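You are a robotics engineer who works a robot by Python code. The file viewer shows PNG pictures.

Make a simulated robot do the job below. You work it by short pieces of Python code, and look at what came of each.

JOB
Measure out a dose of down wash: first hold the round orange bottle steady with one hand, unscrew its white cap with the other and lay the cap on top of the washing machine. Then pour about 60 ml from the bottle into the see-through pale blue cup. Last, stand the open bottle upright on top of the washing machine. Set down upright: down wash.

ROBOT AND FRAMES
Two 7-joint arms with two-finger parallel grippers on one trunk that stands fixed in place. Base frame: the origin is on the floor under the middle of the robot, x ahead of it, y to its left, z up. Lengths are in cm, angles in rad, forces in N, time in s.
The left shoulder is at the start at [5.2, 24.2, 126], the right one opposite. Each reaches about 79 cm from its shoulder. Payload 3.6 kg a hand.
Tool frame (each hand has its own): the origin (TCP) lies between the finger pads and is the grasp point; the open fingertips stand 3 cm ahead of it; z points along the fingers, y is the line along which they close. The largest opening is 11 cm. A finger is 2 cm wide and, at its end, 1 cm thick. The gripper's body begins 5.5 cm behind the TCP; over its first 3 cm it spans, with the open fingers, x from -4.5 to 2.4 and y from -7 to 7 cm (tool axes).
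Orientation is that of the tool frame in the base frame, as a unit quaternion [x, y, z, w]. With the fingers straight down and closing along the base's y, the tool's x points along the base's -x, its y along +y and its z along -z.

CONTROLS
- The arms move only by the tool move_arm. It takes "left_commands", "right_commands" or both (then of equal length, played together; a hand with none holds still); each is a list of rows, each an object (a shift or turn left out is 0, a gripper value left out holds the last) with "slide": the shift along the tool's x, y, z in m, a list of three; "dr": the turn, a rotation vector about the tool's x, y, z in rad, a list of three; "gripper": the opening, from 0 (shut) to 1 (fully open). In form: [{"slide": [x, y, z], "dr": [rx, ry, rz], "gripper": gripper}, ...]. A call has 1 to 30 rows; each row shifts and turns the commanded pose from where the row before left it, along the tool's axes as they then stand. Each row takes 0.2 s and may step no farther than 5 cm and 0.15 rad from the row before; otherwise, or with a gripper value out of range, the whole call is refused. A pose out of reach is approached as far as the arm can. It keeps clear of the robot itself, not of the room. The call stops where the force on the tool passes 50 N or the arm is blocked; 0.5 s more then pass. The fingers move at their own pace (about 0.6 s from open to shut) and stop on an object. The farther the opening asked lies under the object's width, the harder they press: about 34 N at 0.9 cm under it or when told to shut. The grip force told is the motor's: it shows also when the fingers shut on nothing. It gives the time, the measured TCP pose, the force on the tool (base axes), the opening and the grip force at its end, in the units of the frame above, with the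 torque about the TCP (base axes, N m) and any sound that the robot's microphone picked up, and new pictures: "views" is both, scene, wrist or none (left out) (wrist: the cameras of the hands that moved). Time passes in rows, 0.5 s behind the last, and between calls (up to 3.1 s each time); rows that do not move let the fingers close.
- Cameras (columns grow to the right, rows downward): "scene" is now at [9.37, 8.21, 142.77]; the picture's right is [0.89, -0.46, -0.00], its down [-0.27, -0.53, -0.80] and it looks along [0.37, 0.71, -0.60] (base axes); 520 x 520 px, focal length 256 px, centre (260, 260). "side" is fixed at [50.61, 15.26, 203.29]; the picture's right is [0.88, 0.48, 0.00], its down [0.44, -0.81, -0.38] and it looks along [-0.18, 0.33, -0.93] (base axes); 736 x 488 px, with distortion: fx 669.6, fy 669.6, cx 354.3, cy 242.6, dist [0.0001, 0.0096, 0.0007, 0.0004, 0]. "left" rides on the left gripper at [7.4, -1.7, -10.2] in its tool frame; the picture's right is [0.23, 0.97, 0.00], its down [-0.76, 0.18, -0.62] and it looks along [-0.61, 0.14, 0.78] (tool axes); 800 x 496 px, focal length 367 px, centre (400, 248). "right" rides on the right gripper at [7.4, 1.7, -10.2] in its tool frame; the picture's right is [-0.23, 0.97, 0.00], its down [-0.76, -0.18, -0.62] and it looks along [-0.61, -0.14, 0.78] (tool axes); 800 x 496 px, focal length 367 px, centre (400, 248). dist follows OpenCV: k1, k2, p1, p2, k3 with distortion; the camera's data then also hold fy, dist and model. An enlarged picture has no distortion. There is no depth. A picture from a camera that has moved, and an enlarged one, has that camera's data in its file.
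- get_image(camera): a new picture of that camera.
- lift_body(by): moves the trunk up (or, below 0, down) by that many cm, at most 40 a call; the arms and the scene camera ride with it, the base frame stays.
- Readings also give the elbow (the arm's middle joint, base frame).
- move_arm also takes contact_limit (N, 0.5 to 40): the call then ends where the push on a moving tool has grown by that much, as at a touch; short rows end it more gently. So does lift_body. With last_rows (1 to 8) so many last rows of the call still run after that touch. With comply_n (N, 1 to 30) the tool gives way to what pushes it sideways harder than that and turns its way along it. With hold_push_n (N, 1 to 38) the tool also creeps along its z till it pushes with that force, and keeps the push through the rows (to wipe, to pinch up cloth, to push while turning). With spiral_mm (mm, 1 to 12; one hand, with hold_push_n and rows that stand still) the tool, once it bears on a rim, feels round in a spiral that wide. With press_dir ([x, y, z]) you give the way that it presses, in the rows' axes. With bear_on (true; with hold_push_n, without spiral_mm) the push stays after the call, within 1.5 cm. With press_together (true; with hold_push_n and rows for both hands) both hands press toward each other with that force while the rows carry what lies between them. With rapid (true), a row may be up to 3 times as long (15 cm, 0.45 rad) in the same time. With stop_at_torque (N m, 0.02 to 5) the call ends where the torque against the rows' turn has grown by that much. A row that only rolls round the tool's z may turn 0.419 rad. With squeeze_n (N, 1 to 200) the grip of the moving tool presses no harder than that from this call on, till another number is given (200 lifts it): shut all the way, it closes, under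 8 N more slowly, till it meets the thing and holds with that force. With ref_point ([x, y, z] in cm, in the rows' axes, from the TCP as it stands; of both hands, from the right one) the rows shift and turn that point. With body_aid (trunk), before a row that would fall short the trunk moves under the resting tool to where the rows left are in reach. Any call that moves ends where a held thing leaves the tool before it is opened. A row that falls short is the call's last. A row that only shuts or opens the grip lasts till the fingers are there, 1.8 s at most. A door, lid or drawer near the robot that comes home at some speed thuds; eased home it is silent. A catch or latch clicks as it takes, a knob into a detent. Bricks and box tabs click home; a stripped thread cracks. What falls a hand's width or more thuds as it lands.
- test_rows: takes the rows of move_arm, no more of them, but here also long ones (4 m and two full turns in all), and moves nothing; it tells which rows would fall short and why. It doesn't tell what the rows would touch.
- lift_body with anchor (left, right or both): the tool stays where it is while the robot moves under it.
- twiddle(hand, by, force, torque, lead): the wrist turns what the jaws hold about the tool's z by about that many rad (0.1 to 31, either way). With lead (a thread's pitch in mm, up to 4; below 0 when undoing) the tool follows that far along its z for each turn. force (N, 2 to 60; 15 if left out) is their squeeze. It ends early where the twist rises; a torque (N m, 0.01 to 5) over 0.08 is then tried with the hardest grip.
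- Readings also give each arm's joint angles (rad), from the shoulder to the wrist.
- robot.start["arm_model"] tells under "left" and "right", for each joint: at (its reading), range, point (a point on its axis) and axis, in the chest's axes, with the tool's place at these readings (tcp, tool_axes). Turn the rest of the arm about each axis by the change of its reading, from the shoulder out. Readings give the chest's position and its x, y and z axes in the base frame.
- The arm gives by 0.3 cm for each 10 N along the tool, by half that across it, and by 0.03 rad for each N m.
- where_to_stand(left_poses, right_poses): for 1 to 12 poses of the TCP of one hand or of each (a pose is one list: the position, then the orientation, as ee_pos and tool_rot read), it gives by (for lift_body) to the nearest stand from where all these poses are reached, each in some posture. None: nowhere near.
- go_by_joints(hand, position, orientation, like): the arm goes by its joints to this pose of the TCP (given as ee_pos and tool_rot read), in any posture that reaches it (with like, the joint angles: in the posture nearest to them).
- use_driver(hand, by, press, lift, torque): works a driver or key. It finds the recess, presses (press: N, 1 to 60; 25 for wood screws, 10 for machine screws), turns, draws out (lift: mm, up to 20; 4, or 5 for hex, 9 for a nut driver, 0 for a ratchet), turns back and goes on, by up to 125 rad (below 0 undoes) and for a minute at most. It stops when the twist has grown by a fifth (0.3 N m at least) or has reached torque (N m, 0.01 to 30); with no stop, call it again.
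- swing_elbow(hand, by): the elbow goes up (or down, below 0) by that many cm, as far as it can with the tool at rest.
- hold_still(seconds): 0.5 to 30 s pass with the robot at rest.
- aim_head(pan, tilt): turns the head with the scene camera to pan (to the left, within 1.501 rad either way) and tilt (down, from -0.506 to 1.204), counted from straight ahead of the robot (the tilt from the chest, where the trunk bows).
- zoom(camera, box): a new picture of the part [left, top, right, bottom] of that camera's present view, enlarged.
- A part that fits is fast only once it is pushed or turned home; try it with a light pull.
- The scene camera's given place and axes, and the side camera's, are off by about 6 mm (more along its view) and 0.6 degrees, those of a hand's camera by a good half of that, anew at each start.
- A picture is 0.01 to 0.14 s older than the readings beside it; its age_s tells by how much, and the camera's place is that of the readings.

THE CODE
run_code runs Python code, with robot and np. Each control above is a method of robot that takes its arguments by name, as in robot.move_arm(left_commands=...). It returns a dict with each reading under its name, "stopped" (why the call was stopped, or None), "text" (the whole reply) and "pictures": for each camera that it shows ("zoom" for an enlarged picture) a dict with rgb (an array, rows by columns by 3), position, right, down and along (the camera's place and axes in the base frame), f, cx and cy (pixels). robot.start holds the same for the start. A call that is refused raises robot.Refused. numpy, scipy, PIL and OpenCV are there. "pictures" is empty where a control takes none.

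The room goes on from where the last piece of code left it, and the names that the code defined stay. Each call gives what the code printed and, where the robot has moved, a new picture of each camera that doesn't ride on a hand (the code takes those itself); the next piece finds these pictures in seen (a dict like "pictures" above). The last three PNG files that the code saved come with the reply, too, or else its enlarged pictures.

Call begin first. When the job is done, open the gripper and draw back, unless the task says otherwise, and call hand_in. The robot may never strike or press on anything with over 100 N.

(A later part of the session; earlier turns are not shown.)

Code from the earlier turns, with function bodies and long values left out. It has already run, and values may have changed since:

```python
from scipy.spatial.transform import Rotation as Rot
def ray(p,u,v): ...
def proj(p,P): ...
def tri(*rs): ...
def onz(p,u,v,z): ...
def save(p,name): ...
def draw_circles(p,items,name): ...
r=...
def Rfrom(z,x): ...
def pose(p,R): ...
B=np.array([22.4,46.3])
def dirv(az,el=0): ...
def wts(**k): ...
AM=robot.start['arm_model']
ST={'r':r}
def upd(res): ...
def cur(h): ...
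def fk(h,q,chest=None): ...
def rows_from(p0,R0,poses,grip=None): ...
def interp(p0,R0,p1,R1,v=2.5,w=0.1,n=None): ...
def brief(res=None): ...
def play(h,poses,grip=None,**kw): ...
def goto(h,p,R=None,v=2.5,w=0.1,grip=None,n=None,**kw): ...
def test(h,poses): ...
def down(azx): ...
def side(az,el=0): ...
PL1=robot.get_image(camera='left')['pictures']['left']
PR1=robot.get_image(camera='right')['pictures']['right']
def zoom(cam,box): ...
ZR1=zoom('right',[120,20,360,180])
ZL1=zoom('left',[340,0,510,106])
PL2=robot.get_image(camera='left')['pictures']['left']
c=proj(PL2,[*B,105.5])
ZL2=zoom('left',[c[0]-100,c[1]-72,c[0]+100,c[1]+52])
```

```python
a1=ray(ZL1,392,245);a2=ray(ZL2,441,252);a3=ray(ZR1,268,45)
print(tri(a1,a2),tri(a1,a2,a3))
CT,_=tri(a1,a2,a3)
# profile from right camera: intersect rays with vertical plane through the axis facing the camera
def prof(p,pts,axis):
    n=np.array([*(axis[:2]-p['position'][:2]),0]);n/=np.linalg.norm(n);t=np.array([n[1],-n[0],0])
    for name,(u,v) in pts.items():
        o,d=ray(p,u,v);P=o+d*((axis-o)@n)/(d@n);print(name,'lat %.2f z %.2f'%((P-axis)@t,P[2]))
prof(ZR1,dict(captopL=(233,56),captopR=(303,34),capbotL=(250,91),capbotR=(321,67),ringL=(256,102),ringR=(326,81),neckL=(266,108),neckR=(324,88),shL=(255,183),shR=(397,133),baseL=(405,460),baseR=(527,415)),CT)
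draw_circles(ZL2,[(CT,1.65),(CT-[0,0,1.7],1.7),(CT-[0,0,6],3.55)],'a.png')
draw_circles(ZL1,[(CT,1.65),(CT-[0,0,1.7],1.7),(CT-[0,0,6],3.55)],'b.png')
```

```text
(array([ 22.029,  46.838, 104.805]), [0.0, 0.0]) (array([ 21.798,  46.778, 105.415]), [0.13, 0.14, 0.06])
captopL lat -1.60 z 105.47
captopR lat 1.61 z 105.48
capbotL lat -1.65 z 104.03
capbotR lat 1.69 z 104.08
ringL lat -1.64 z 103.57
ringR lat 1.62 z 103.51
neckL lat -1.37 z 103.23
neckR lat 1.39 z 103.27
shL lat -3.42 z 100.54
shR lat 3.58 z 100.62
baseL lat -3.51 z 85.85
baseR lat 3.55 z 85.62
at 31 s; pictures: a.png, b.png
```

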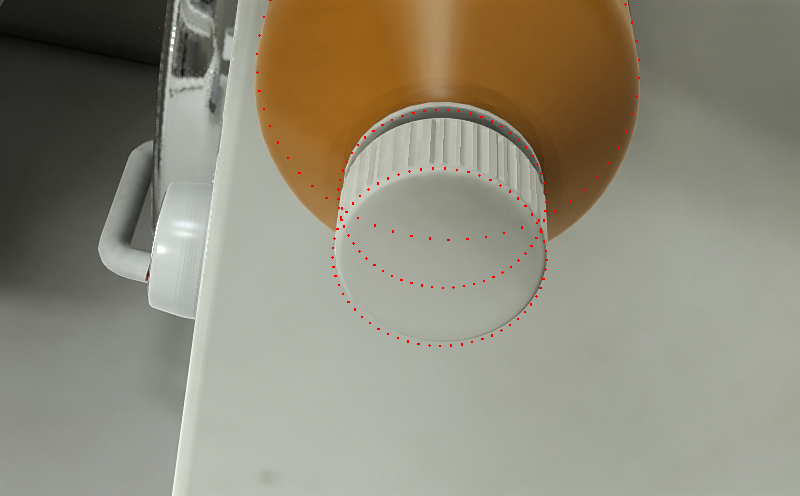

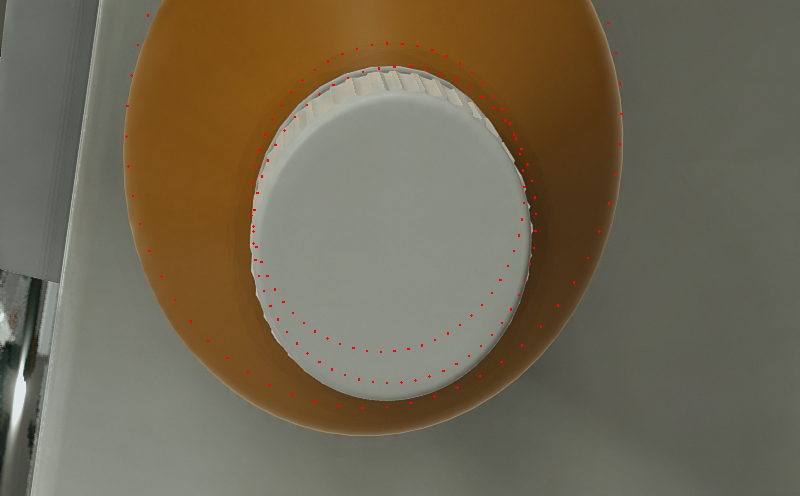

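```python
B=np.array([21.95,46.8])
VW={}
for azx,nm in ((180,'a'),(100,'b'),(250,'c')):
    print(test('left',[([*B,112],down(180)),([*B,112],down(azx))]))
    if azx==250: goto('left',np.array([*B,112.]),down(180),w=0.13)
    goto('left',np.array([*B,112.]),down(azx),w=0.13)
    upd(robot.hold_still(seconds=0.6))
    P=robot.get_image(camera='left')['pictures']['left']
    c=proj(P,[*B,105.4])
    Z=zoom('left',[c[0]-80,c[1]-55,c[0]+80,c[1]+45]);VW[azx]=(Z,cur('left'))
    draw_circles(Z,[([*B,105.4],1.62)],nm+'.png')
    print(cur('left')[0],ST['r']['left_joint angles'],proj(Z,[*B,105.4]))
```

```text
every row is in reach
[ 21.78  46.82 111.9 ] [1.21, 2.107, -1.091, 2.349, 2.346, -1.78, 0.85] [399.712 272.078]
every row is in reach
[ 21.77  46.75 112.28] [1.468, 2.049, -1.225, 2.351, 2.417, -2.002, -0.41] [402.411 271.98 ]
every row is in reach
[ 22.06  46.86 112.02] [0.93, 2.183, -0.944, 2.346, 2.307, -1.548, 1.927] [397.826 273.928]
at 45 s; pictures: scene, side, a.png, b.png, c.png
```

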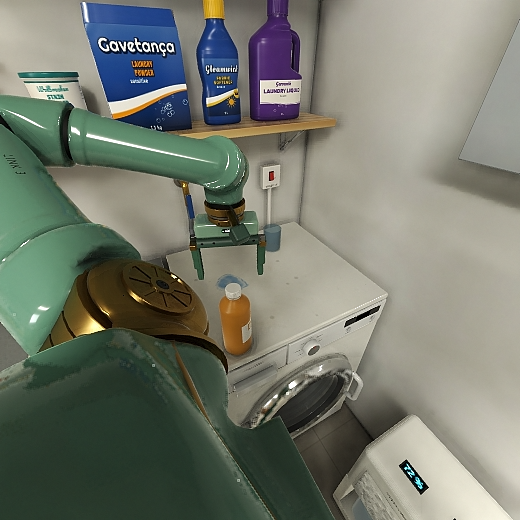

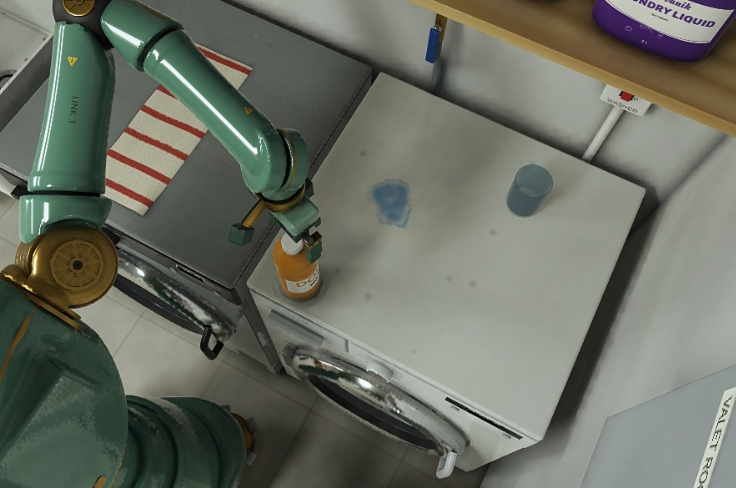

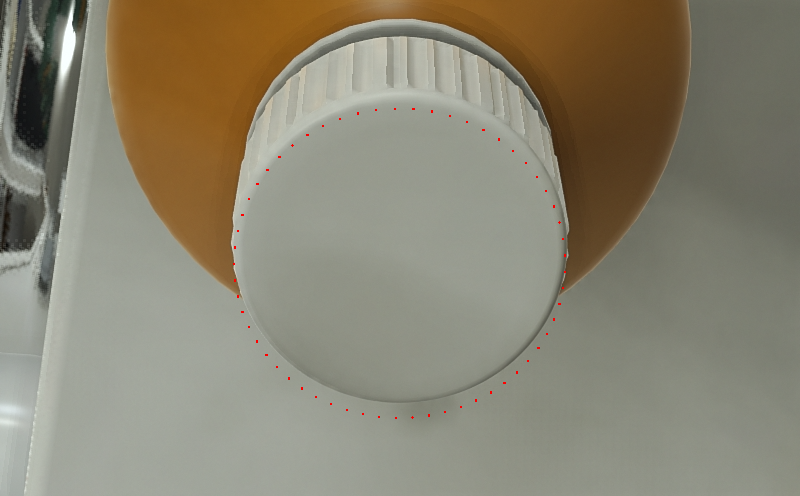

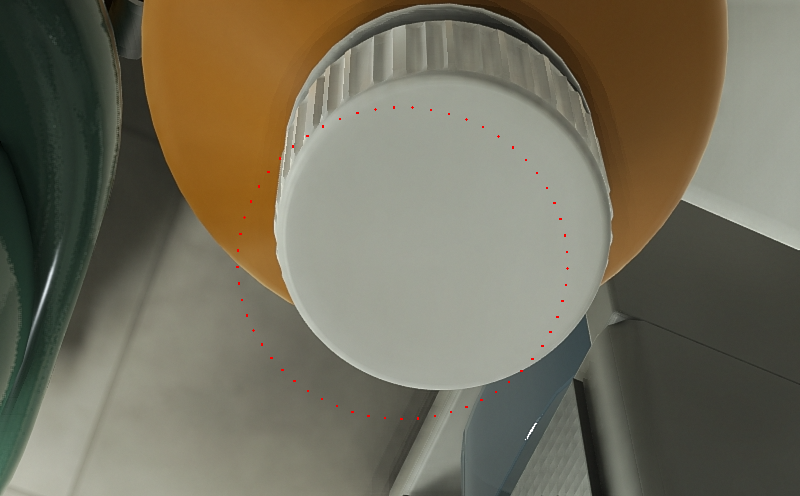

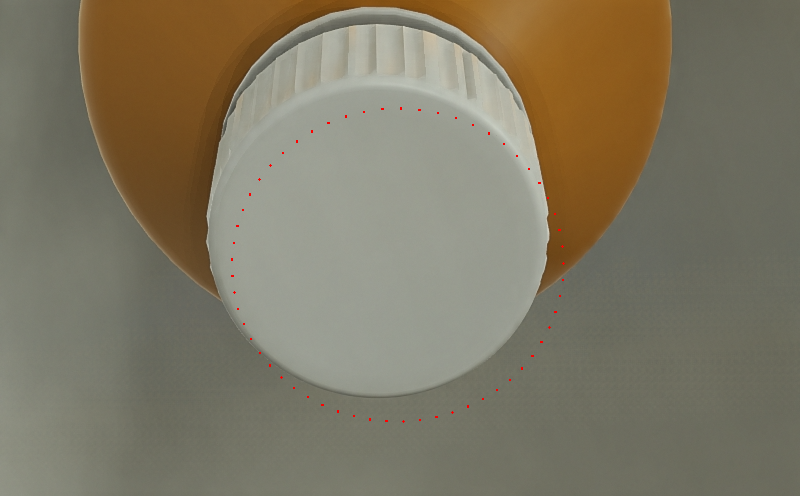

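```python
from scipy.optimize import least_squares
def camfix(p,x):
    C=np.stack([p['right'],p['down'],p['along']],1)
    C2=C@Rot.from_rotvec(x[3:6]).as_matrix()
    q=dict(p);q['position']=np.array(p['position'])+C@x[:3];q['right'],q['down'],q['along']=C2.T
    return q
tt=np.linspace(0,2*np.pi,181);circ=np.stack([np.cos(tt),np.sin(tt),0*tt],1)
def bbox(p,c,r):
    q=proj(p,np.array(c)+r*circ);return np.array([q[:,0].min(),q[:,1].min(),q[:,0].max(),q[:,1].max()])
obs=[(VW[180][0],[234,89,567,403]),(VW[100][0],[277,70,611,390]),(VW[250][0],[209,80,547,397]),(ZL2,[336,165,547,341]),(ZL1,[252,90,531,401])]
def f(x):
    e=[(bbox(camfix(p,x[4:]),x[:3],x[3])-b)/2.5 for p,b in obs]
    return np.concatenate(e+[x[4:7]/0.25,x[7:10]/0.005,[(x[2]-105.45)/0.4]])
s=least_squares(f,[*B,105.4,1.62,0,0,0,0,0,0]);print(s.x,s.fun)
CALL=s.x[4:];B=s.x[:2].copy();CAPZ=s.x[2]
```

```text
[ 22.248  46.85  104.984   1.684  -0.167   0.275  -0.074   0.002   0.004   0.002] [ 1.906  2.515  1.888  2.01  -1.978  0.262 -1.757  0.213 -0.405 -2.731 -1.204 -1.136  0.386 -0.587  0.64  -0.382  0.611  0.072  0.42  -0.466 -0.668  1.1
 -0.295  0.399  0.883  0.366 -1.166]
at 45 s; pictures: none, as the robot has not moved
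```

```python
goto('left',np.array([*B,112.]),down(180),w=0.13,grip=0.55)
goto('left',np.array([*B,111.]),down(100),w=0.13)
goto('left',np.array([*B,106.6]),down(100),v=1,contact_limit=4)
upd(robot.hold_still(seconds=3));brief()
F0=np.array(ST['r']['left_mean force'])
def look(cam,P,half,name=None,mark=None):
    Pp=robot.get_image(camera=cam)['pictures'][cam]
    H,W=Pp['rgb'].shape[:2]
    c=proj(Pp,P);hw=half;hh=half*H/W
    x0=min(max(c[0]-hw,0),W-2*hw);y0=min(max(c[1]-hh,0),H-2*hh)
    Z=zoom(cam,[x0,y0,x0+2*hw,y0+2*hh])
    if name: save(Z,name)
    return Z
look('right',[*B,104],70,'a.png');look('scene',[*B,104],40,'b.png');look('left',[*B,104],200,'c.png')
```

```text
left [22.14, 46.94, 106.53] z [ 0.003  0.    -1.   ] x [-0.176  0.984 -0.   ] F [0.02, -0.1, -0.04] T [-0.01, -0.05, 0.01] w 6.02 g 0.0
    q [1.555, 2.033, -1.525, 2.361, 2.138, -1.813, -0.497] elb [-6.23, 53.25, 127.66]
right [36.21, -8.02, 100.28] z [ 0.259  0.966 -0.003] x [0.001 0.003 1.   ] F [0.14, 0.05, 0.08] T [-0.04, 0.02, 0.01] w 11.01 g 0.1
    q [0.272, 0.873, -0.806, 2.023, -0.801, 0.536, -1.92] elb [11.12, -46.71, 105.18]
  stopped: None | chest [3.19, 0.03, 126.38] |
at 56 s; pictures: scene, side, a.png, b.png, c.png
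```

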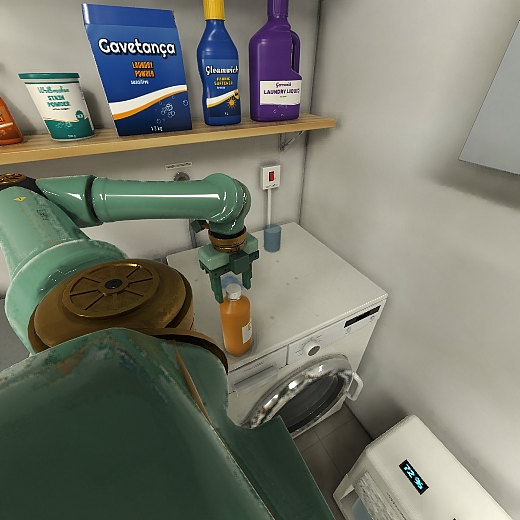

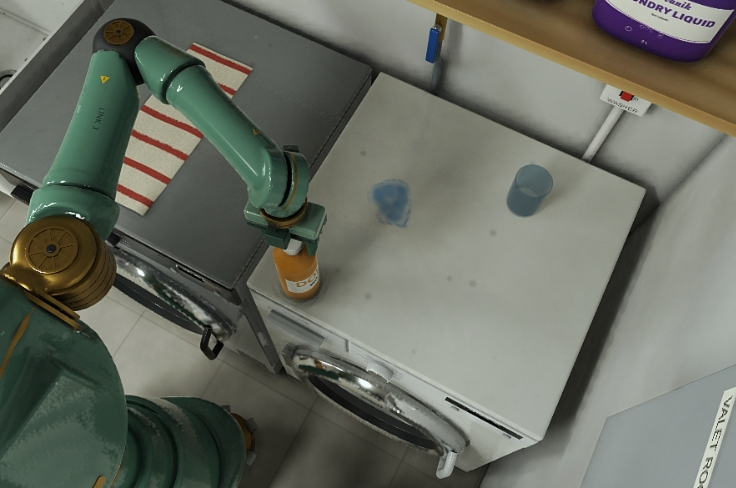

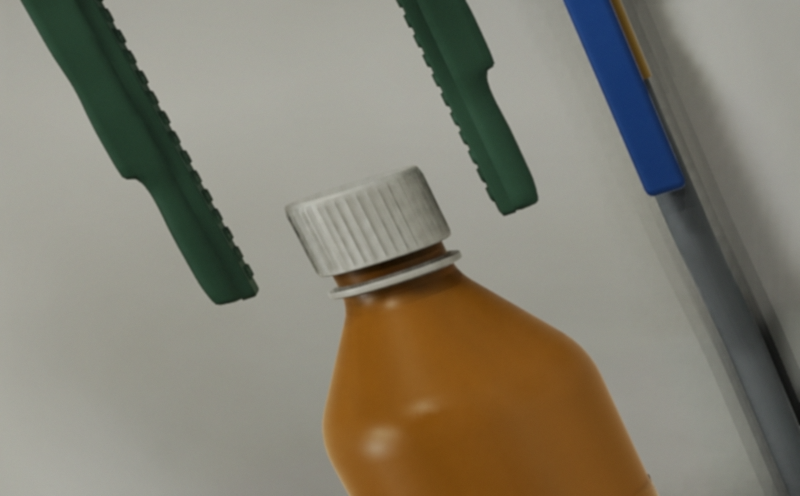

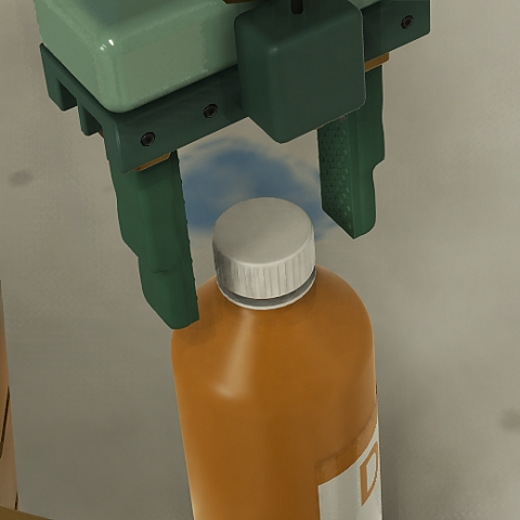

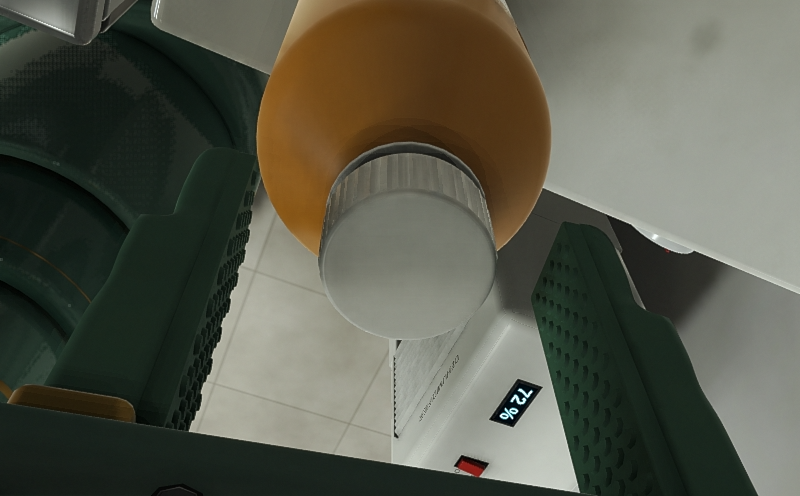

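```python
def grip(h,g,n=1,**kw):
    return upd(robot.move_arm(**{h+'_commands':[{'gripper':float(g)}]+[{}]*(n-1)},**kw))
upd(robot.hold_still(seconds=15));F0=np.array(ST['r']['left_mean force']);print('empty',F0)
grip('left',0.36,2)
grip('left',0.0,4);brief()
p,R=cur('left');PICK=(p.copy(),R.copy())
goto('left',p+[0,0,1.5],R,v=0.4)
upd(robot.hold_still(seconds=20));brief()
look('right',[*B,98],150,'a.png');look('left',[*B,106],200,'c.png')
```

```text
empty [0.02 0.04 0.04]
left [22.09, 46.97, 106.66] z [ 0.001  0.002 -1.   ] x [-0.176  0.984  0.001] F [0.03, -0.26, -0.05] T [0.04, 0.04, 0.03] w 3.21 g 34.1
    q [1.553, 2.035, -1.525, 2.361, 2.138, -1.815, -0.497] elb [-6.23, 53.25, 127.66]
right [36.21, -8.01, 100.28] z [ 0.26   0.966 -0.006] x [0.003 0.006 1.   ] F [0.01, -0.05, -0.11] T [0.01, -0.02, -0.02] w 11.01 g 0.0
    q [0.272, 0.873, -0.806, 2.023, -0.801, 0.536, -1.92] elb [11.12, -46.71, 105.18]
  stopped: None | chest [3.2, 0.05, 126.38] | 
left [22.18, 46.85, 108.24] z [ 0.003  0.    -1.   ] x [-0.176  0.984 -0.   ] F [-0.01, -0.01, -0.04] T [0.02, 0.0, 0.01] w 0.0 g 24.9
    q [1.534, 2.033, -1.447, 2.356, 2.211, -1.864, -0.476] elb [-5.71, 53.24, 127.93]
right [36.21, -8.02, 100.28] z [ 0.257  0.966 -0.005] x [0.002 0.005 1.   ] F [0.08, -0.02, 0.0] T [-0.01, -0.01, 0.02] w 11.01 g 0.1
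    q [0.272, 0.873, -0.806, 2.023, -0.801, 0.536, -1.92] elb [11.12, -46.71, 105.18]
  stopped: None | chest [3.19, 0.03, 126.38] |
at 95 s; pictures: scene, side, a.png, c.png
```

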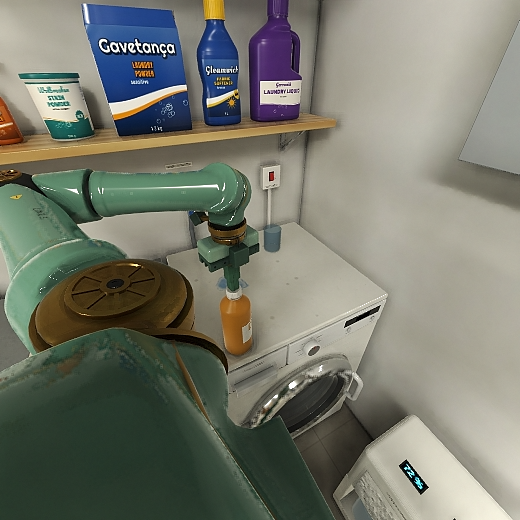

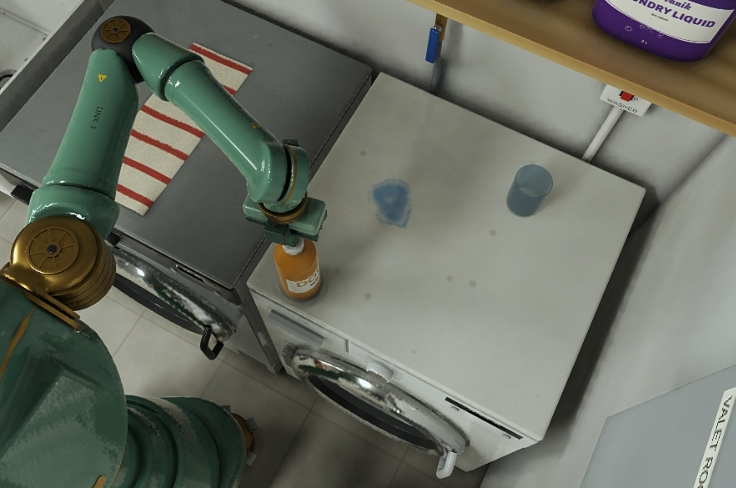

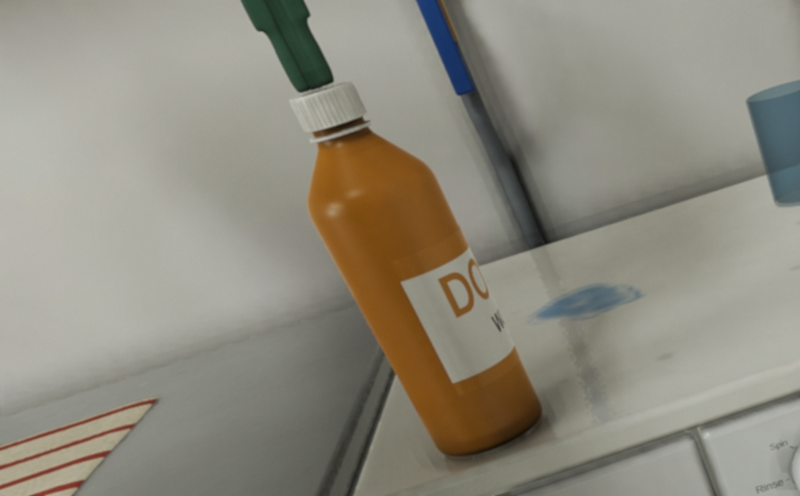

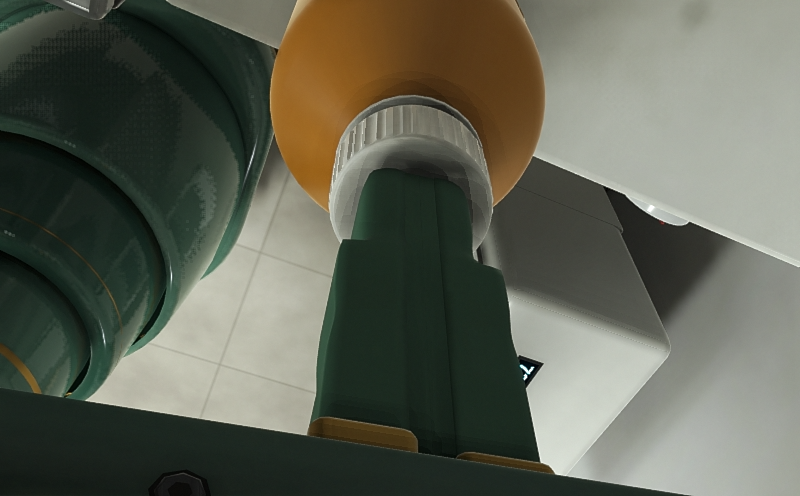

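```python
print(ST['r']['text'])
grip('left',0.55,3)
Z=look('right',[*B,104],70,'a.png')
Z=look('scene',[*B,96],55,'b.png')
Z=look('left',[*B,105],120)
draw_circles(camfix(Z,CALL),[([*B,CAPZ],1.66)],'c.png')
```

```text
clock: 95.5
left_ee_pos: [22.18, 46.85, 108.24]
left_tool_rot: [0.642, 0.767, 0.001, 0.001]
left_ft_force: [0.2, 0.0, 0.3]
left_mean force: [-0.01, -0.01, -0.04]
left_torque: [0.02, 0.0, 0.01]
left_width: 0.0
left_grip_force: 24.9
left_joint angles: [1.534, 2.033, -1.447, 2.356, 2.211, -1.864, -0.476]
left_elbow: [-5.71, 53.24, 127.93]
right_ee_pos: [36.21, -8.02, 100.28]
right_tool_rot: [0.562, 0.432, 0.559, -0.43]
right_ft_force: [0.5, -0.3, 0.2]
right_mean force: [0.08, -0.02, 0.0]
right_torque: [-0.01, -0.01, 0.02]
right_width: 11.01
right_grip_force: 0.1
right_joint angles: [0.272, 0.873, -0.806, 2.023, -0.801, 0.536, -1.92]
right_elbow: [11.12, -46.71, 105.18]
trunk travel left (down, up): [-37.5, 38.8]
chest position: [3.19, 0.03, 126.38]
chest axes: [[0.9962, 0.0, -0.0872], [0.0, 1.0, -0.0001], [0.0872, 0.0001, 0.9962]]
head pan, tilt: [1.1, 0.639]
at 97 s; pictures: scene, side, a.png, b.png, c.png
```

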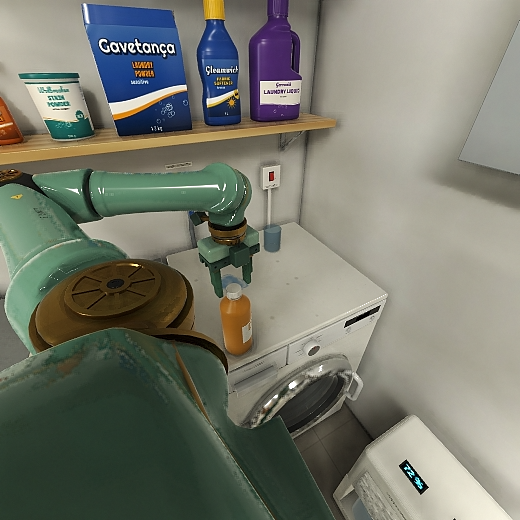

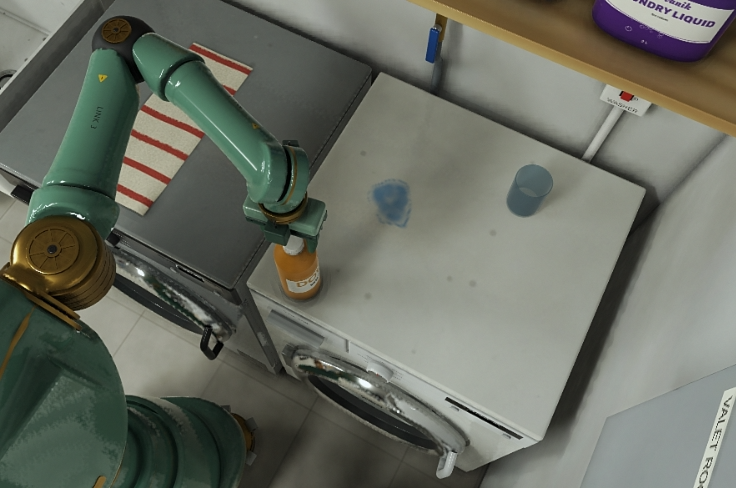

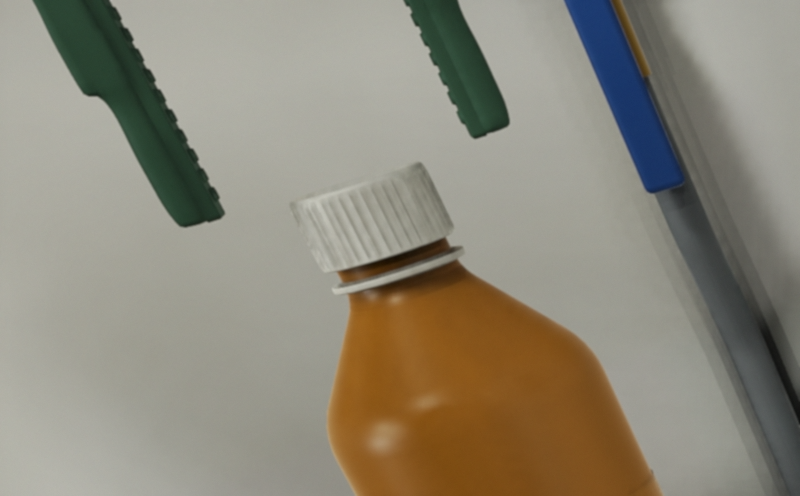

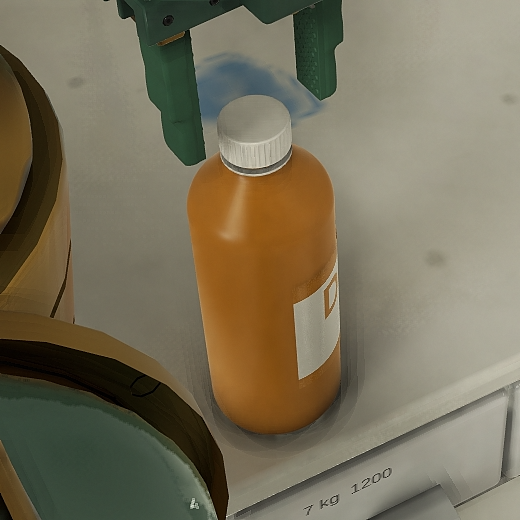

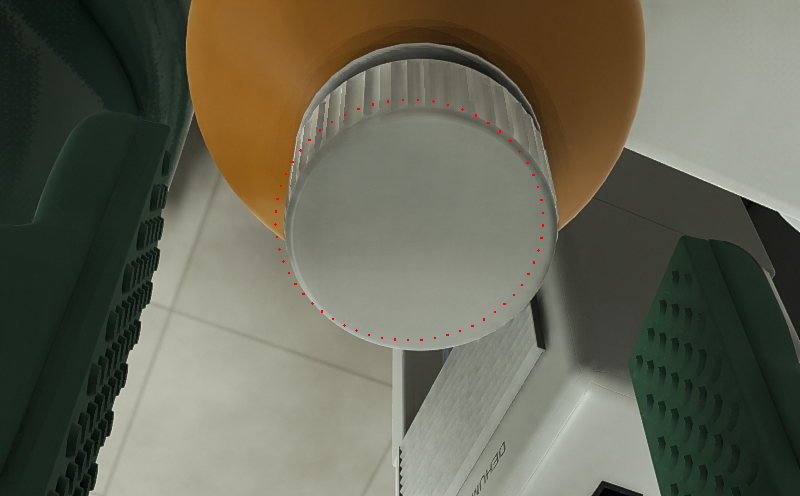

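```python
Zc=camfix(Z,CALL)
s2=least_squares(lambda x:bbox(Zc,[x[0],x[1],CAPZ],1.67)-np.array([286,102,556,351]),B);print(s2.x,s2.fun)
B=s2.x.copy()
goto('left',np.array([*B,117.]),down(100),grip=1.0)
ZG=95.3
for az in (-20,0,20,40):
    d=dirv(az)
    G=np.array([*B,ZG])
    seq=[(G-8*d+[0,0,22],down(az)),(G-11*d+[0,0,12],side(az,-45)),(G-11*d+[0,0,4],side(az)),(G-11*d,side(az)),(G,side(az)),(G+[0,0,8],side(az)),([38,28,104],side(-20)),([38,10,104],side(-50))]
    print(az,test('left',seq))
brief()
```

```text
[22.414 46.833] [ 0.801  3.706 -0.806 -5.014]
-20 left hand would fall short: row 2, 3, 4, 5, 6, 7, 8 (row 2: joint 2 at its end (1 is at the shoulder); short by 4.9 cm and 0.367 rad; another posture of the arm reaches the last pose; with body_aid the robot looks for a place from which the rows are in reach)
0 left hand would fall short: row 2, 3, 4, 5, 6, 7, 8 (row 2: joint 4 at its end (1 is at the shoulder); short by 7.6 cm and 0.576 rad; another posture of the arm reaches the last pose; with body_aid the robot looks for a place from which the rows are in reach)
20 left hand would fall short: row 2, 3, 4, 5, 6, 7, 8 (row 2: joint 4 at its end (1 is at the shoulder); short by 10.4 cm and 0.785 rad; another posture of the arm reaches the last pose; with body_aid the robot looks for a place from which the rows are in reach)
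40 left hand would fall short: row 1, 2, 3, 4, 5, 6, 7, 8 (row 1: joint 4 at its end (1 is at the shoulder); short by 1.2 cm and 0.157 rad; another posture of the arm reaches the last pose; with body_aid the robot looks for a place from which the rows are in reach)
left [22.28, 46.81, 116.97] z [ 0.003  0.    -1.   ] x [-0.17   0.985 -0.   ] F [-0.4, -0.7, -0.1] T [0.01, -0.01, 0.02] w 10.97 g 0.1
    q [1.435, 2.011, -1.044, 2.295, 2.618, -2.171, -0.305] elb [-5.15, 53.79, 129.97]
right [36.21, -8.02, 100.28] z [ 0.257  0.966 -0.005] x [0.002 0.005 1.   ] F [0.6, 0.9, 0.2] T [0.0, -0.04, -0.01] w 11.01 g 0.1
    q [0.271, 0.869, -0.806, 2.018, -0.801, 0.539, -1.925] elb [10.99, -46.71, 105.35]
  stopped: None | chest [3.2, 0.02, 126.57] |
at 98 s; pictures: scene, side
```

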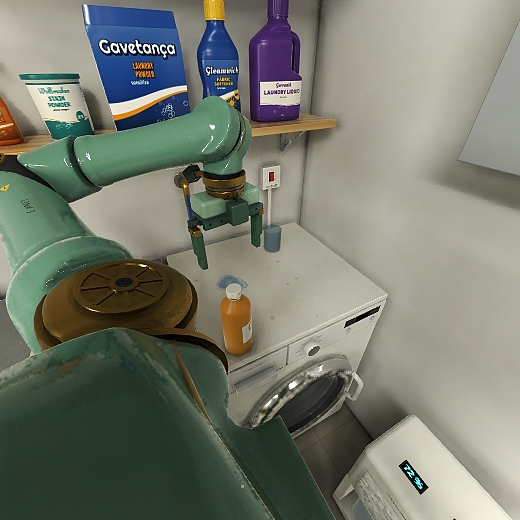

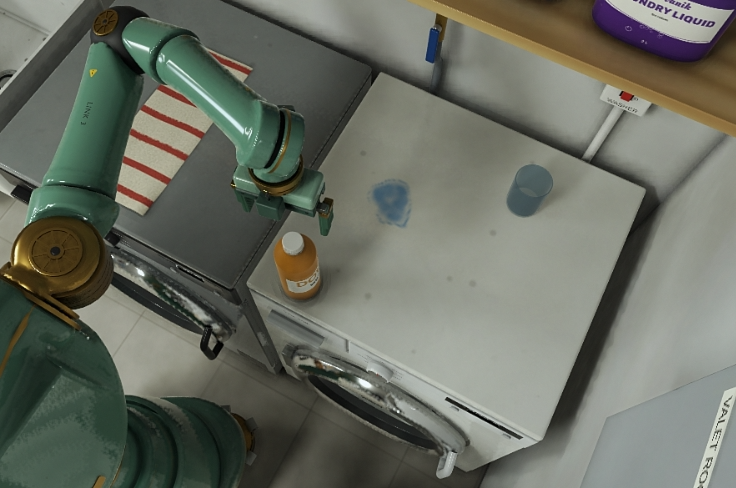

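```python
def fkJ(h,q,chest=None):
    m=AM[h];Rm=np.eye(3);t=np.zeros(3);pts=[];axs=[]
    for i in range(7):
        p=np.array(m['point'][i]);a=np.array(m['axis'][i]);a=a/np.linalg.norm(a)
        pts.append(Rm@p+t);axs.append(Rm@a)
        th=q[i]-m['at'][i];K=np.array([[0,-a[2],a[1]],[a[2],0,-a[0]],[-a[1],a[0],0]])
        Ri=np.eye(3)+np.sin(th)*K+(1-np.cos(th))*K@K
        t=t+Rm@(p-Ri@p);Rm=Rm@Ri
    tcp=Rm@np.array(m['tcp'])+t;Rt=Rm@np.array(m['tool_axes']).T
    if chest is None: chest=(np.array(ST['r']['chest position']),np.array(ST['r']['chest axes']).T)
    cp,cR=chest
    P=cR@tcp+cp;pts=np.array(pts)@cR.T+cp;axs=np.array(axs)@cR.T
    J=np.concatenate([np.cross(axs,P-pts).T/30,axs.T])
    return P,cR@Rt,pts,J
def ik(h,p,R,q0,chest=None,it=80,cent=0.0):
    rg=np.array(AM[h]['range']);q=np.array(q0,float);mid=rg.mean(1);half=(rg[:,1]-rg[:,0])/2
    for k in range(it):
        P,Rt,pts,J=fkJ(h,q,chest)
        e=np.concatenate([(np.array(p)-P)/30,Rot.from_matrix(R@Rt.T).as_rotvec()])
        Ji=J.T@np.linalg.inv(J@J.T+1e-3*np.eye(6))
        dq=Ji@e
        if cent and k<it-10: dq+=(np.eye(7)-Ji@J)@(-cent*((q-mid)/half)**3/half)
        elif np.linalg.norm(e)<1e-4:break
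        dq*=min(1,0.4/(np.abs(dq).max()+1e-9))
        q=np.clip(q+dq,rg[:,0]+.02,rg[:,1]-.02)
    return q,np.linalg.norm(e),pts
def sols(h,p,R,n=25,chest=None):
    rg=np.array(AM[h]['range']);out=[];rs=np.random.RandomState(0)
    for i in range(n):
        q,e,pts=ik(h,p,R,rs.uniform(rg[:,0],rg[:,1]),chest,it=120,cent=0.8)
        if e<3e-3 and all(np.abs(q-o[0]).max()>0.5 for o in out): out.append((q,pts))
    return out
for name,p,R in (('graspB 0',[*B,ZG],side(0)),('graspB -30',[*B,ZG],side(-30)),('graspB 30',[*B,ZG],side(30)),('H -50',[38,10,104],side(-50)),('Hcap',[38,10,116],down(180))):
    print(name)
    for q,pts in sols('left',p,R): print('  ',q,'elb',pts[3],'wr',pts[5])
```

```text
graspB 0
   [-0.677 -0.019  0.85   1.95  -1.116  0.945 -2.052] elb [-15.068  25.777 102.536] wr [ 3.415 46.839 95.297]
   [-0.145  1.551 -1.392  1.95   0.896  1.979  2.092] elb [  4.852  55.303 122.937] wr [ 3.415 46.83  95.299]
   [ 2.552  1.594  2.201  1.95  -0.959 -1.963  0.244] elb [  4.547  55.301 122.96 ] wr [ 3.415 46.836 95.306]
   [-0.15   1.552 -1.388  1.95  -0.944 -1.979  0.252] elb [  4.85   55.303 122.945] wr [ 3.415 46.836 95.306]
   [-0.576 -0.099  0.955  1.95   2.414 -1.08   1.738] elb [-12.76   23.451 100.722] wr [ 3.415 46.83  95.301]
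   [2.555 1.594 2.198 1.95  0.899 1.962 2.101] elb [  4.545  55.3   122.953] wr [ 3.415 46.83  95.299]
graspB -30
   [-0.6    0.277  0.877  1.663 -1.317  1.592 -2.222] elb [-12.047  34.86  102.51 ] wr [ 5.963 56.337 95.296]
   [-0.109  1.594 -1.355  1.663  0.474  1.837  2.512] elb [  5.343  55.42  124.22 ] wr [ 5.96  56.331 95.297]
   [ 2.563  1.542  2.244  1.663 -1.487 -1.854  0.531] elb [  5.711  55.417 124.233] wr [ 5.961 56.333 95.306]
   [-0.522  0.218  0.953  1.663  2.714 -1.698  1.974] elb [-10.584  33.25  100.893] wr [ 5.959 56.33  95.3  ]
   [-0.097  1.594 -1.366  1.663 -1.508 -1.837  0.53 ] elb [  5.337  55.421 124.227] wr [ 5.961 56.333 95.306]
   [2.556 1.542 2.25  1.663 0.479 1.854 2.497] elb [  5.713  55.416 124.225] wr [ 5.96  56.33  95.298]
graspB 30
   [-0.636 -0.297  0.738  2.147 -0.875  0.343 -2.169] elb [-13.347  16.908 102.195] wr [ 5.958 37.339 95.297]
   [-0.271  1.397 -1.152  2.147  1.099  2.315  1.589] elb [  3.455  54.436 118.515] wr [ 5.962 37.332 95.302]
   [-0.299  1.395 -1.121  2.147 -0.35  -2.306  0.141] elb [  3.298  54.427 118.512] wr [ 5.959 37.337 95.306]
   [-1.005  0.441  0.214  2.147 -1.487 -0.879 -0.595] elb [-18.34   38.059 111.013] wr [ 5.958 37.34  95.304]
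   [ 2.591  1.779  2.304  2.147 -0.446 -2.209  0.056] elb [  1.611  54.244 118.391] wr [ 5.959 37.337 95.305]
   [-0.589 -0.344  0.793  2.147  2.29  -0.405  1.302] elb [-12.063  15.605 101.681] wr [ 5.962 37.332 95.303]
   [2.603 1.777 2.29  2.147 1.13  2.213 1.632] elb [  1.701  54.254 118.392] wr [ 5.962 37.332 95.302]
H -50
   [-0.116  0.623 -0.388  2.278 -1.99   0.333 -0.816] elb [  2.585  41.48  100.44 ] wr [ 25.793  24.559 104.001]
   [ 0.354  1.011 -1.02   2.278  1.857  0.3    1.861] elb [ 11.556  49.286 108.836] wr [ 25.786  24.552 104.   ]
   [ 0.305  0.994 -0.962  2.278 -1.106 -0.264 -1.19 ] elb [ 10.906  49.014 108.235] wr [ 25.794  24.558 104.   ]
   [-0.155  0.532 -0.312  2.278  1.4   -0.448  2.428] elb [ 1.295 39.216 99.218] wr [ 25.786  24.552 103.997]
Hcap
   [ 2.057  0.551 -1.735  2.024 -1.793  1.772 -2.263] elb [ 31.182  38.054 136.942] wr [ 38.004   9.995 134.999]
   [ 2.014  0.557 -1.685  2.024  2.45  -1.825  2.015] elb [ 31.503  38.191 135.908] wr [ 38.     10.003 134.999]
at 98 s; pictures: none, as the robot has not moved
```

```python
for az in (-30,-15,0):
    d=dirv(az);G=np.array([*B,ZG])
    for mid in ([36,58,116],[40,50,118]):
        seq=[(mid,down(20)),(np.array(mid)+[4,2,-4],side(10,-45)),(np.array(mid)+[6,4,-8],side(0)),([22,64,106],side(az)),(G-12*d+[0,0,4],side(az)),(G-11*d,side(az)),(G,side(az)),(G+[0,0,8],side(az)),([38,28,104],side(-30)),([40,12,104],side(-50))]
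        print(az,mid,test('left',seq))
```

```text
-30 [36, 58, 116] left hand would fall short: row 9, 10 (row 9: joint 2, 3 at its end (1 is at the shoulder); short by 11.2 cm and 0.0 rad; another posture of the arm reaches the last pose; with body_aid the robot looks for a place from which the rows are in reach)
-30 [40, 50, 118] every row is in reach
-15 [36, 58, 116] left hand would fall short: row 6, 7, 9, 10 (row 6: joint 2, 3 at its end (1 is at the shoulder); short by 2.6 cm and 0.0 rad; another posture of the arm reaches the last pose; with body_aid the robot looks for a place from which the rows are in reach)
-15 [40, 50, 118] every row is in reach
0 [36, 58, 116] left hand would fall short: row 5, 6, 7, 8, 9, 10 (row 5: joint 2, 7 at its end (1 is at the shoulder); short by 8.6 cm and 0.0 rad; another posture of the arm reaches the last pose; with body_aid the robot looks for a place from which the rows are in reach)
0 [40, 50, 118] every row is in reach
at 98 s; pictures: scene, side
```

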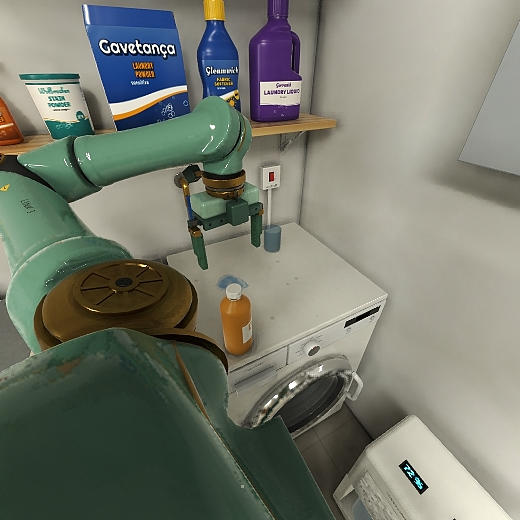

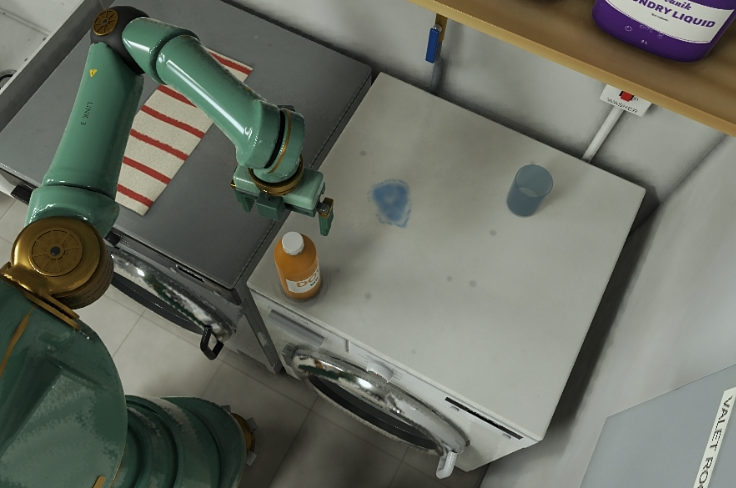

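```python
az=-15;d=dirv(az);G=np.array([*B,ZG])
seq=[([40,50,120],down(20)),([44,52,120],side(10,-45)),([46,54,119],side(0)),([24,64,116],side(az)),(G-12*d+[0,4,14],side(az)),(G-12*d,side(az)),(G,side(az)),(G+[0,0,8],side(az)),([38,28,104],side(-30)),([40,12,104],side(-50))]
t=test('left',seq);print(t)
if t.startswith('every'):
    for p,R in seq[:3]:
        goto('left',np.array(p,float),R,v=3,w=0.12);print(ST['r']['left_joint angles'],ST['r']['left_elbow'])
    print(test('left',seq[3:]))
```

```text
every row is in reach
[1.58, 1.368, -1.082, 1.644, 2.676, -2.637, -1.428] [14.0, 54.27, 127.19]
[1.264, 1.749, -0.986, 2.019, 1.669, -1.206, -2.25] [2.76, 55.09, 129.05]
[2.258, 1.967, -2.206, 1.993, 0.084, -0.117, -1.831] [-1.74, 54.21, 119.06]
left hand would fall short: row 3, 4, 6, 7 (row 3: joint 2, 3 at its end (1 is at the shoulder); short by 2.6 cm and 0.0 rad; another posture of the arm reaches the last pose; with body_aid the robot looks for a place from which the rows are in reach)
at 107 s; pictures: scene, side
```

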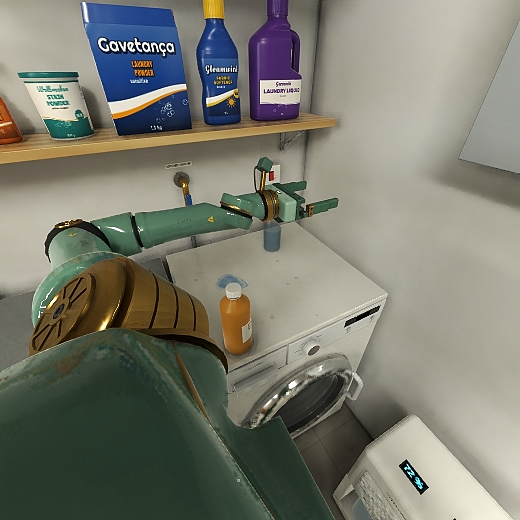

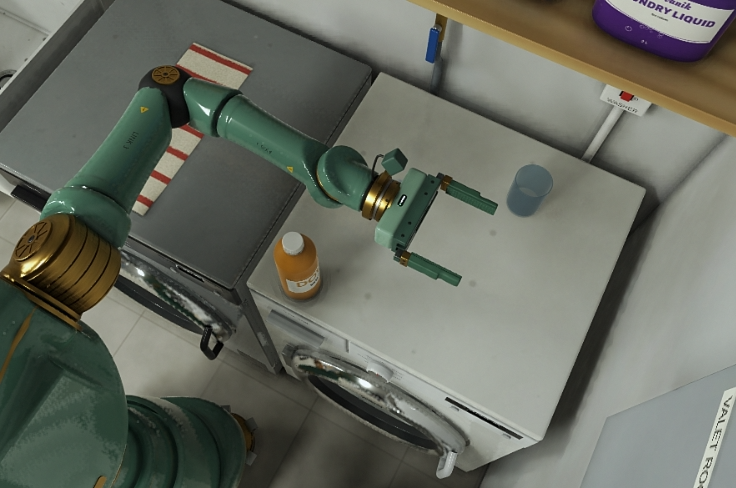

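```python
def jpath(h,q1,n=9):
    q0=np.array(ST['r'][h+'_joint angles'])
    for s in np.linspace(0,1,n):
        P,R,pts,_=fkJ(h,q0+(q1-q0)*s);print('  tcp',P,'z',R[:,2],'wr',pts[5],'elb',pts[3])
tp=np.array([42,52,120.]);tR=side(-15)
SS=sols('left',tp,tR)
for q,pts in SS: print(q,pts[3])
q,e,pts=ik('left',tp,tR,[0.3,1.3,-0.6,2.0,-1.0,-0.6,-0.8]);print(q,e,pts[3])
jpath('left',q)
```

```text
[-0.247  0.775  0.881  1.973 -1.607  0.893 -0.912] [  0.114  47.694 105.915]
[ 2.518  0.517  2.2    1.973 -0.415 -2.163  1.199] [ 23.418  41.714 144.632]
[ 0.548  2.053 -1.1    1.973 -1.572 -0.856  0.58 ] [  0.963  53.105 137.568]
[ 0.941  0.15   1.321  1.973  2.842  2.766 -2.167] [ 28.568  31.724 106.636]
[-0.31   0.811  0.884  1.973  2.035 -0.823  2.659] [ -0.811  48.425 107.064]
[2.348 0.413 2.14  1.973 1.15  2.471 2.717] [ 27.451  39.026 142.428]
[ 1.863  2.002 -1.895  1.973  0.105  0.331 -1.988] [ -4.955  53.751 123.049]
[ 0.251  2.142 -0.971  1.973 -1.37  -1.075  0.606] 5.232035864929626e-07 [  4.398  51.8   141.001]
  tcp [ 45.929  54.08  119.051] z [ 1.     0.002 -0.004] wr [ 26.931  54.046 119.129] elb [ -2.011  53.943 119.099]
  tcp [ 43.345  58.461 116.442] z [ 0.983  0.16  -0.093] wr [ 24.676  55.424 118.217] elb [ -4.056  53.816 121.313]
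  tcp [ 40.654  62.254 115.7  ] z [ 0.947  0.297 -0.121] wr [ 22.658  56.615 117.999] elb [ -5.475  53.659 124.118]
  tcp [ 38.539  64.907 116.608] z [ 0.917  0.387 -0.092] wr [ 21.107  57.558 118.352] elb [ -6.1    53.465 127.336]
  tcp [ 37.54   65.952 118.558] z [ 0.912  0.408 -0.027] wr [ 20.204  58.199 119.072] elb [ -5.811  53.23  130.743]
  tcp [ 37.848  65.1   120.667] z [0.937 0.348 0.041] wr [ 20.054  58.489 119.892] elb [ -4.557  52.949 134.078]
  tcp [ 39.197  62.301 122.006] z [0.975 0.206 0.079] wr [ 20.666  58.39  120.512] elb [ -2.359  52.618 137.071]
  tcp [ 40.892  57.777 121.87 ] z [ 0.998 -0.005  0.065] wr [ 21.934  57.871 120.634] elb [  0.683  52.236 139.456]
  tcp [ 42.  52. 120.] z [ 0.966 -0.259 -0.   ] wr [ 23.649  56.917 120.005] elb [  4.398  51.8   141.001]
at 107 s; pictures: none, as the robot has not moved
```

```python
q,e,pts=ik('left',tp,tR,[0.548,2.053,-1.1,1.973,-1.572,-0.856,0.58]);print(q,e)
jpath('left',q,5)
upd(robot.go_by_joints(hand='left',position=[float(a) for a in tp],orientation=pose(tp,tR)[3:],like=[float(a) for a in q]));brief()
seq=[([24,62,116],side(az)),(G-12*d+[0,4,14],side(az)),(G-12*d,side(az)),(G,side(az)),(G+[0,0,8],side(az)),([38,28,104],side(-30)),([40,12,104],side(-50))]
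print(test('left',seq))
```

```text
[ 0.548  2.053 -1.1    1.973 -1.572 -0.856  0.58 ] 1.5745826406629772e-06
  tcp [ 45.929  54.08  119.051] z [ 1.     0.002 -0.004] wr [ 26.931  54.046 119.129] elb [ -2.011  53.943 119.099]
  tcp [ 42.216  60.4   116.883] z [ 0.97   0.227 -0.084] wr [ 23.779  56.102 118.48 ] elb [ -4.663  53.88  123.353]
  tcp [ 40.081  63.034 118.935] z [ 0.955  0.298 -0.009] wr [ 21.944  57.384 119.119] elb [ -5.172  53.73  128.555]
  tcp [ 40.755  60.014 121.345] z [0.99  0.122 0.07 ] wr [ 21.945  57.695 120.029] elb [ -3.232  53.475 133.666]
  tcp [ 42.  52. 120.] z [ 0.966 -0.259 -0.   ] wr [ 23.649  56.918 120.006] elb [  0.966  53.104 137.571]
left [41.99, 51.91, 120.0] z [ 0.967 -0.255  0.001] x [-0.001  0.     1.   ] F [-0.3, -0.6, 0.0] T [0.01, -0.03, 0.0] w 10.97 g 0.0
    q [0.576, 2.046, -1.117, 1.974, -1.578, -0.841, 0.569] elb [0.67, 53.07, 137.33]
right [36.19, -8.01, 100.3] z [ 0.257  0.966 -0.005] x [0.002 0.005 1.   ] F [0.3, 0.3, -0.9] T [-0.01, 0.03, 0.0] w 11.01 g 0.1
    q [0.271, 0.871, -0.801, 2.026, -0.81, 0.538, -1.911] elb [11.06, -46.91, 105.11]
  stopped: None | chest [3.18, 0.13, 126.31] | 
every row is in reach
at 110 s; pictures: scene, side
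```

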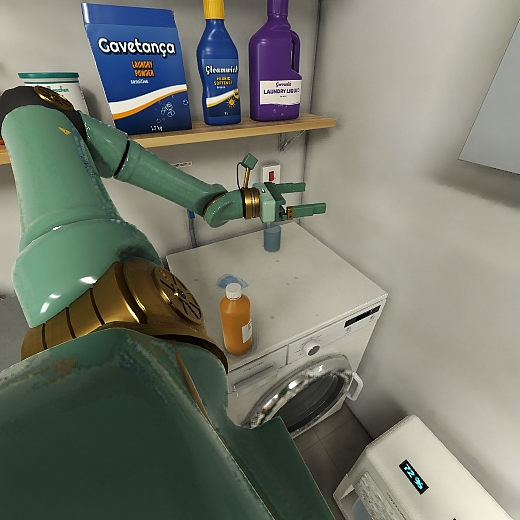

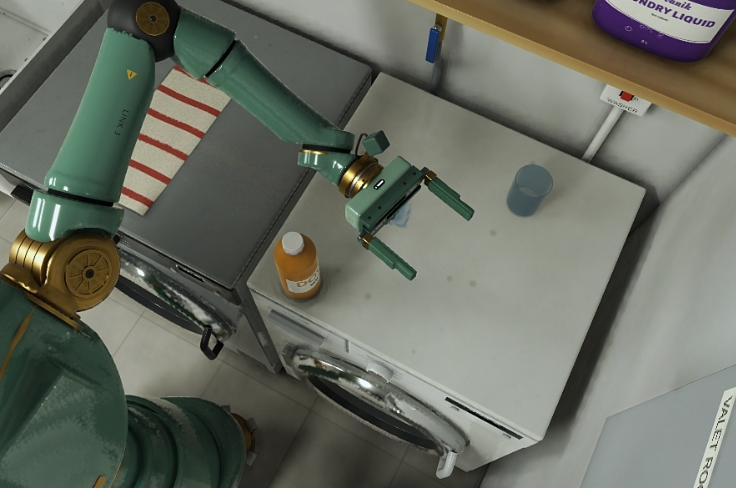

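```python
for p,R in seq[:2]:
    goto('left',np.array(p,float),R,v=2.5,w=0.12);print(ST['r']['left_joint angles'],ST['r']['left_elbow'])
goto('left',G-12*d+[0,0,3],side(az),v=2);brief()
print(test('left',seq[2:]))
PL=robot.get_image(camera='left')['pictures']['left']
draw_circles(camfix(PL,CALL),[([*B,85.5],3.5),([*B,95],3.5),([*B,100.3],3.5)],'a.png')
look('right',[*B,95]-12*d,150,'b.png')
```

```text
[0.733, 2.175, -1.749, 1.696, -1.67, -1.569, 1.051] [-4.6, 51.41, 138.33]
[0.862, 2.227, -2.293, 1.862, -1.662, -1.89, 0.826] [-8.21, 50.24, 137.08]
left [10.74, 50.01, 98.15] z [ 0.966 -0.259 -0.002] x [0.004 0.007 1.   ] F [-0.1, -0.2, 0.0] T [0.01, 0.0, 0.02] w 10.97 g 0.1
    q [0.717, 1.625, -2.581, 1.717, -1.007, -2.428, 0.716] elb [3.16, 55.47, 125.2]
right [36.19, -8.02, 100.28] z [ 0.257  0.966 -0.005] x [0.002 0.005 1.   ] F [1.3, -0.2, -0.5] T [-0.03, 0.03, 0.0] w 11.01 g 0.1
    q [0.264, 0.864, -0.799, 2.012, -0.812, 0.546, -1.923] elb [11.05, -46.72, 105.3]
  stopped: None | chest [2.95, 0.15, 126.67] | 
every row is in reach
at 118 s; pictures: scene, side, a.png, b.png
```

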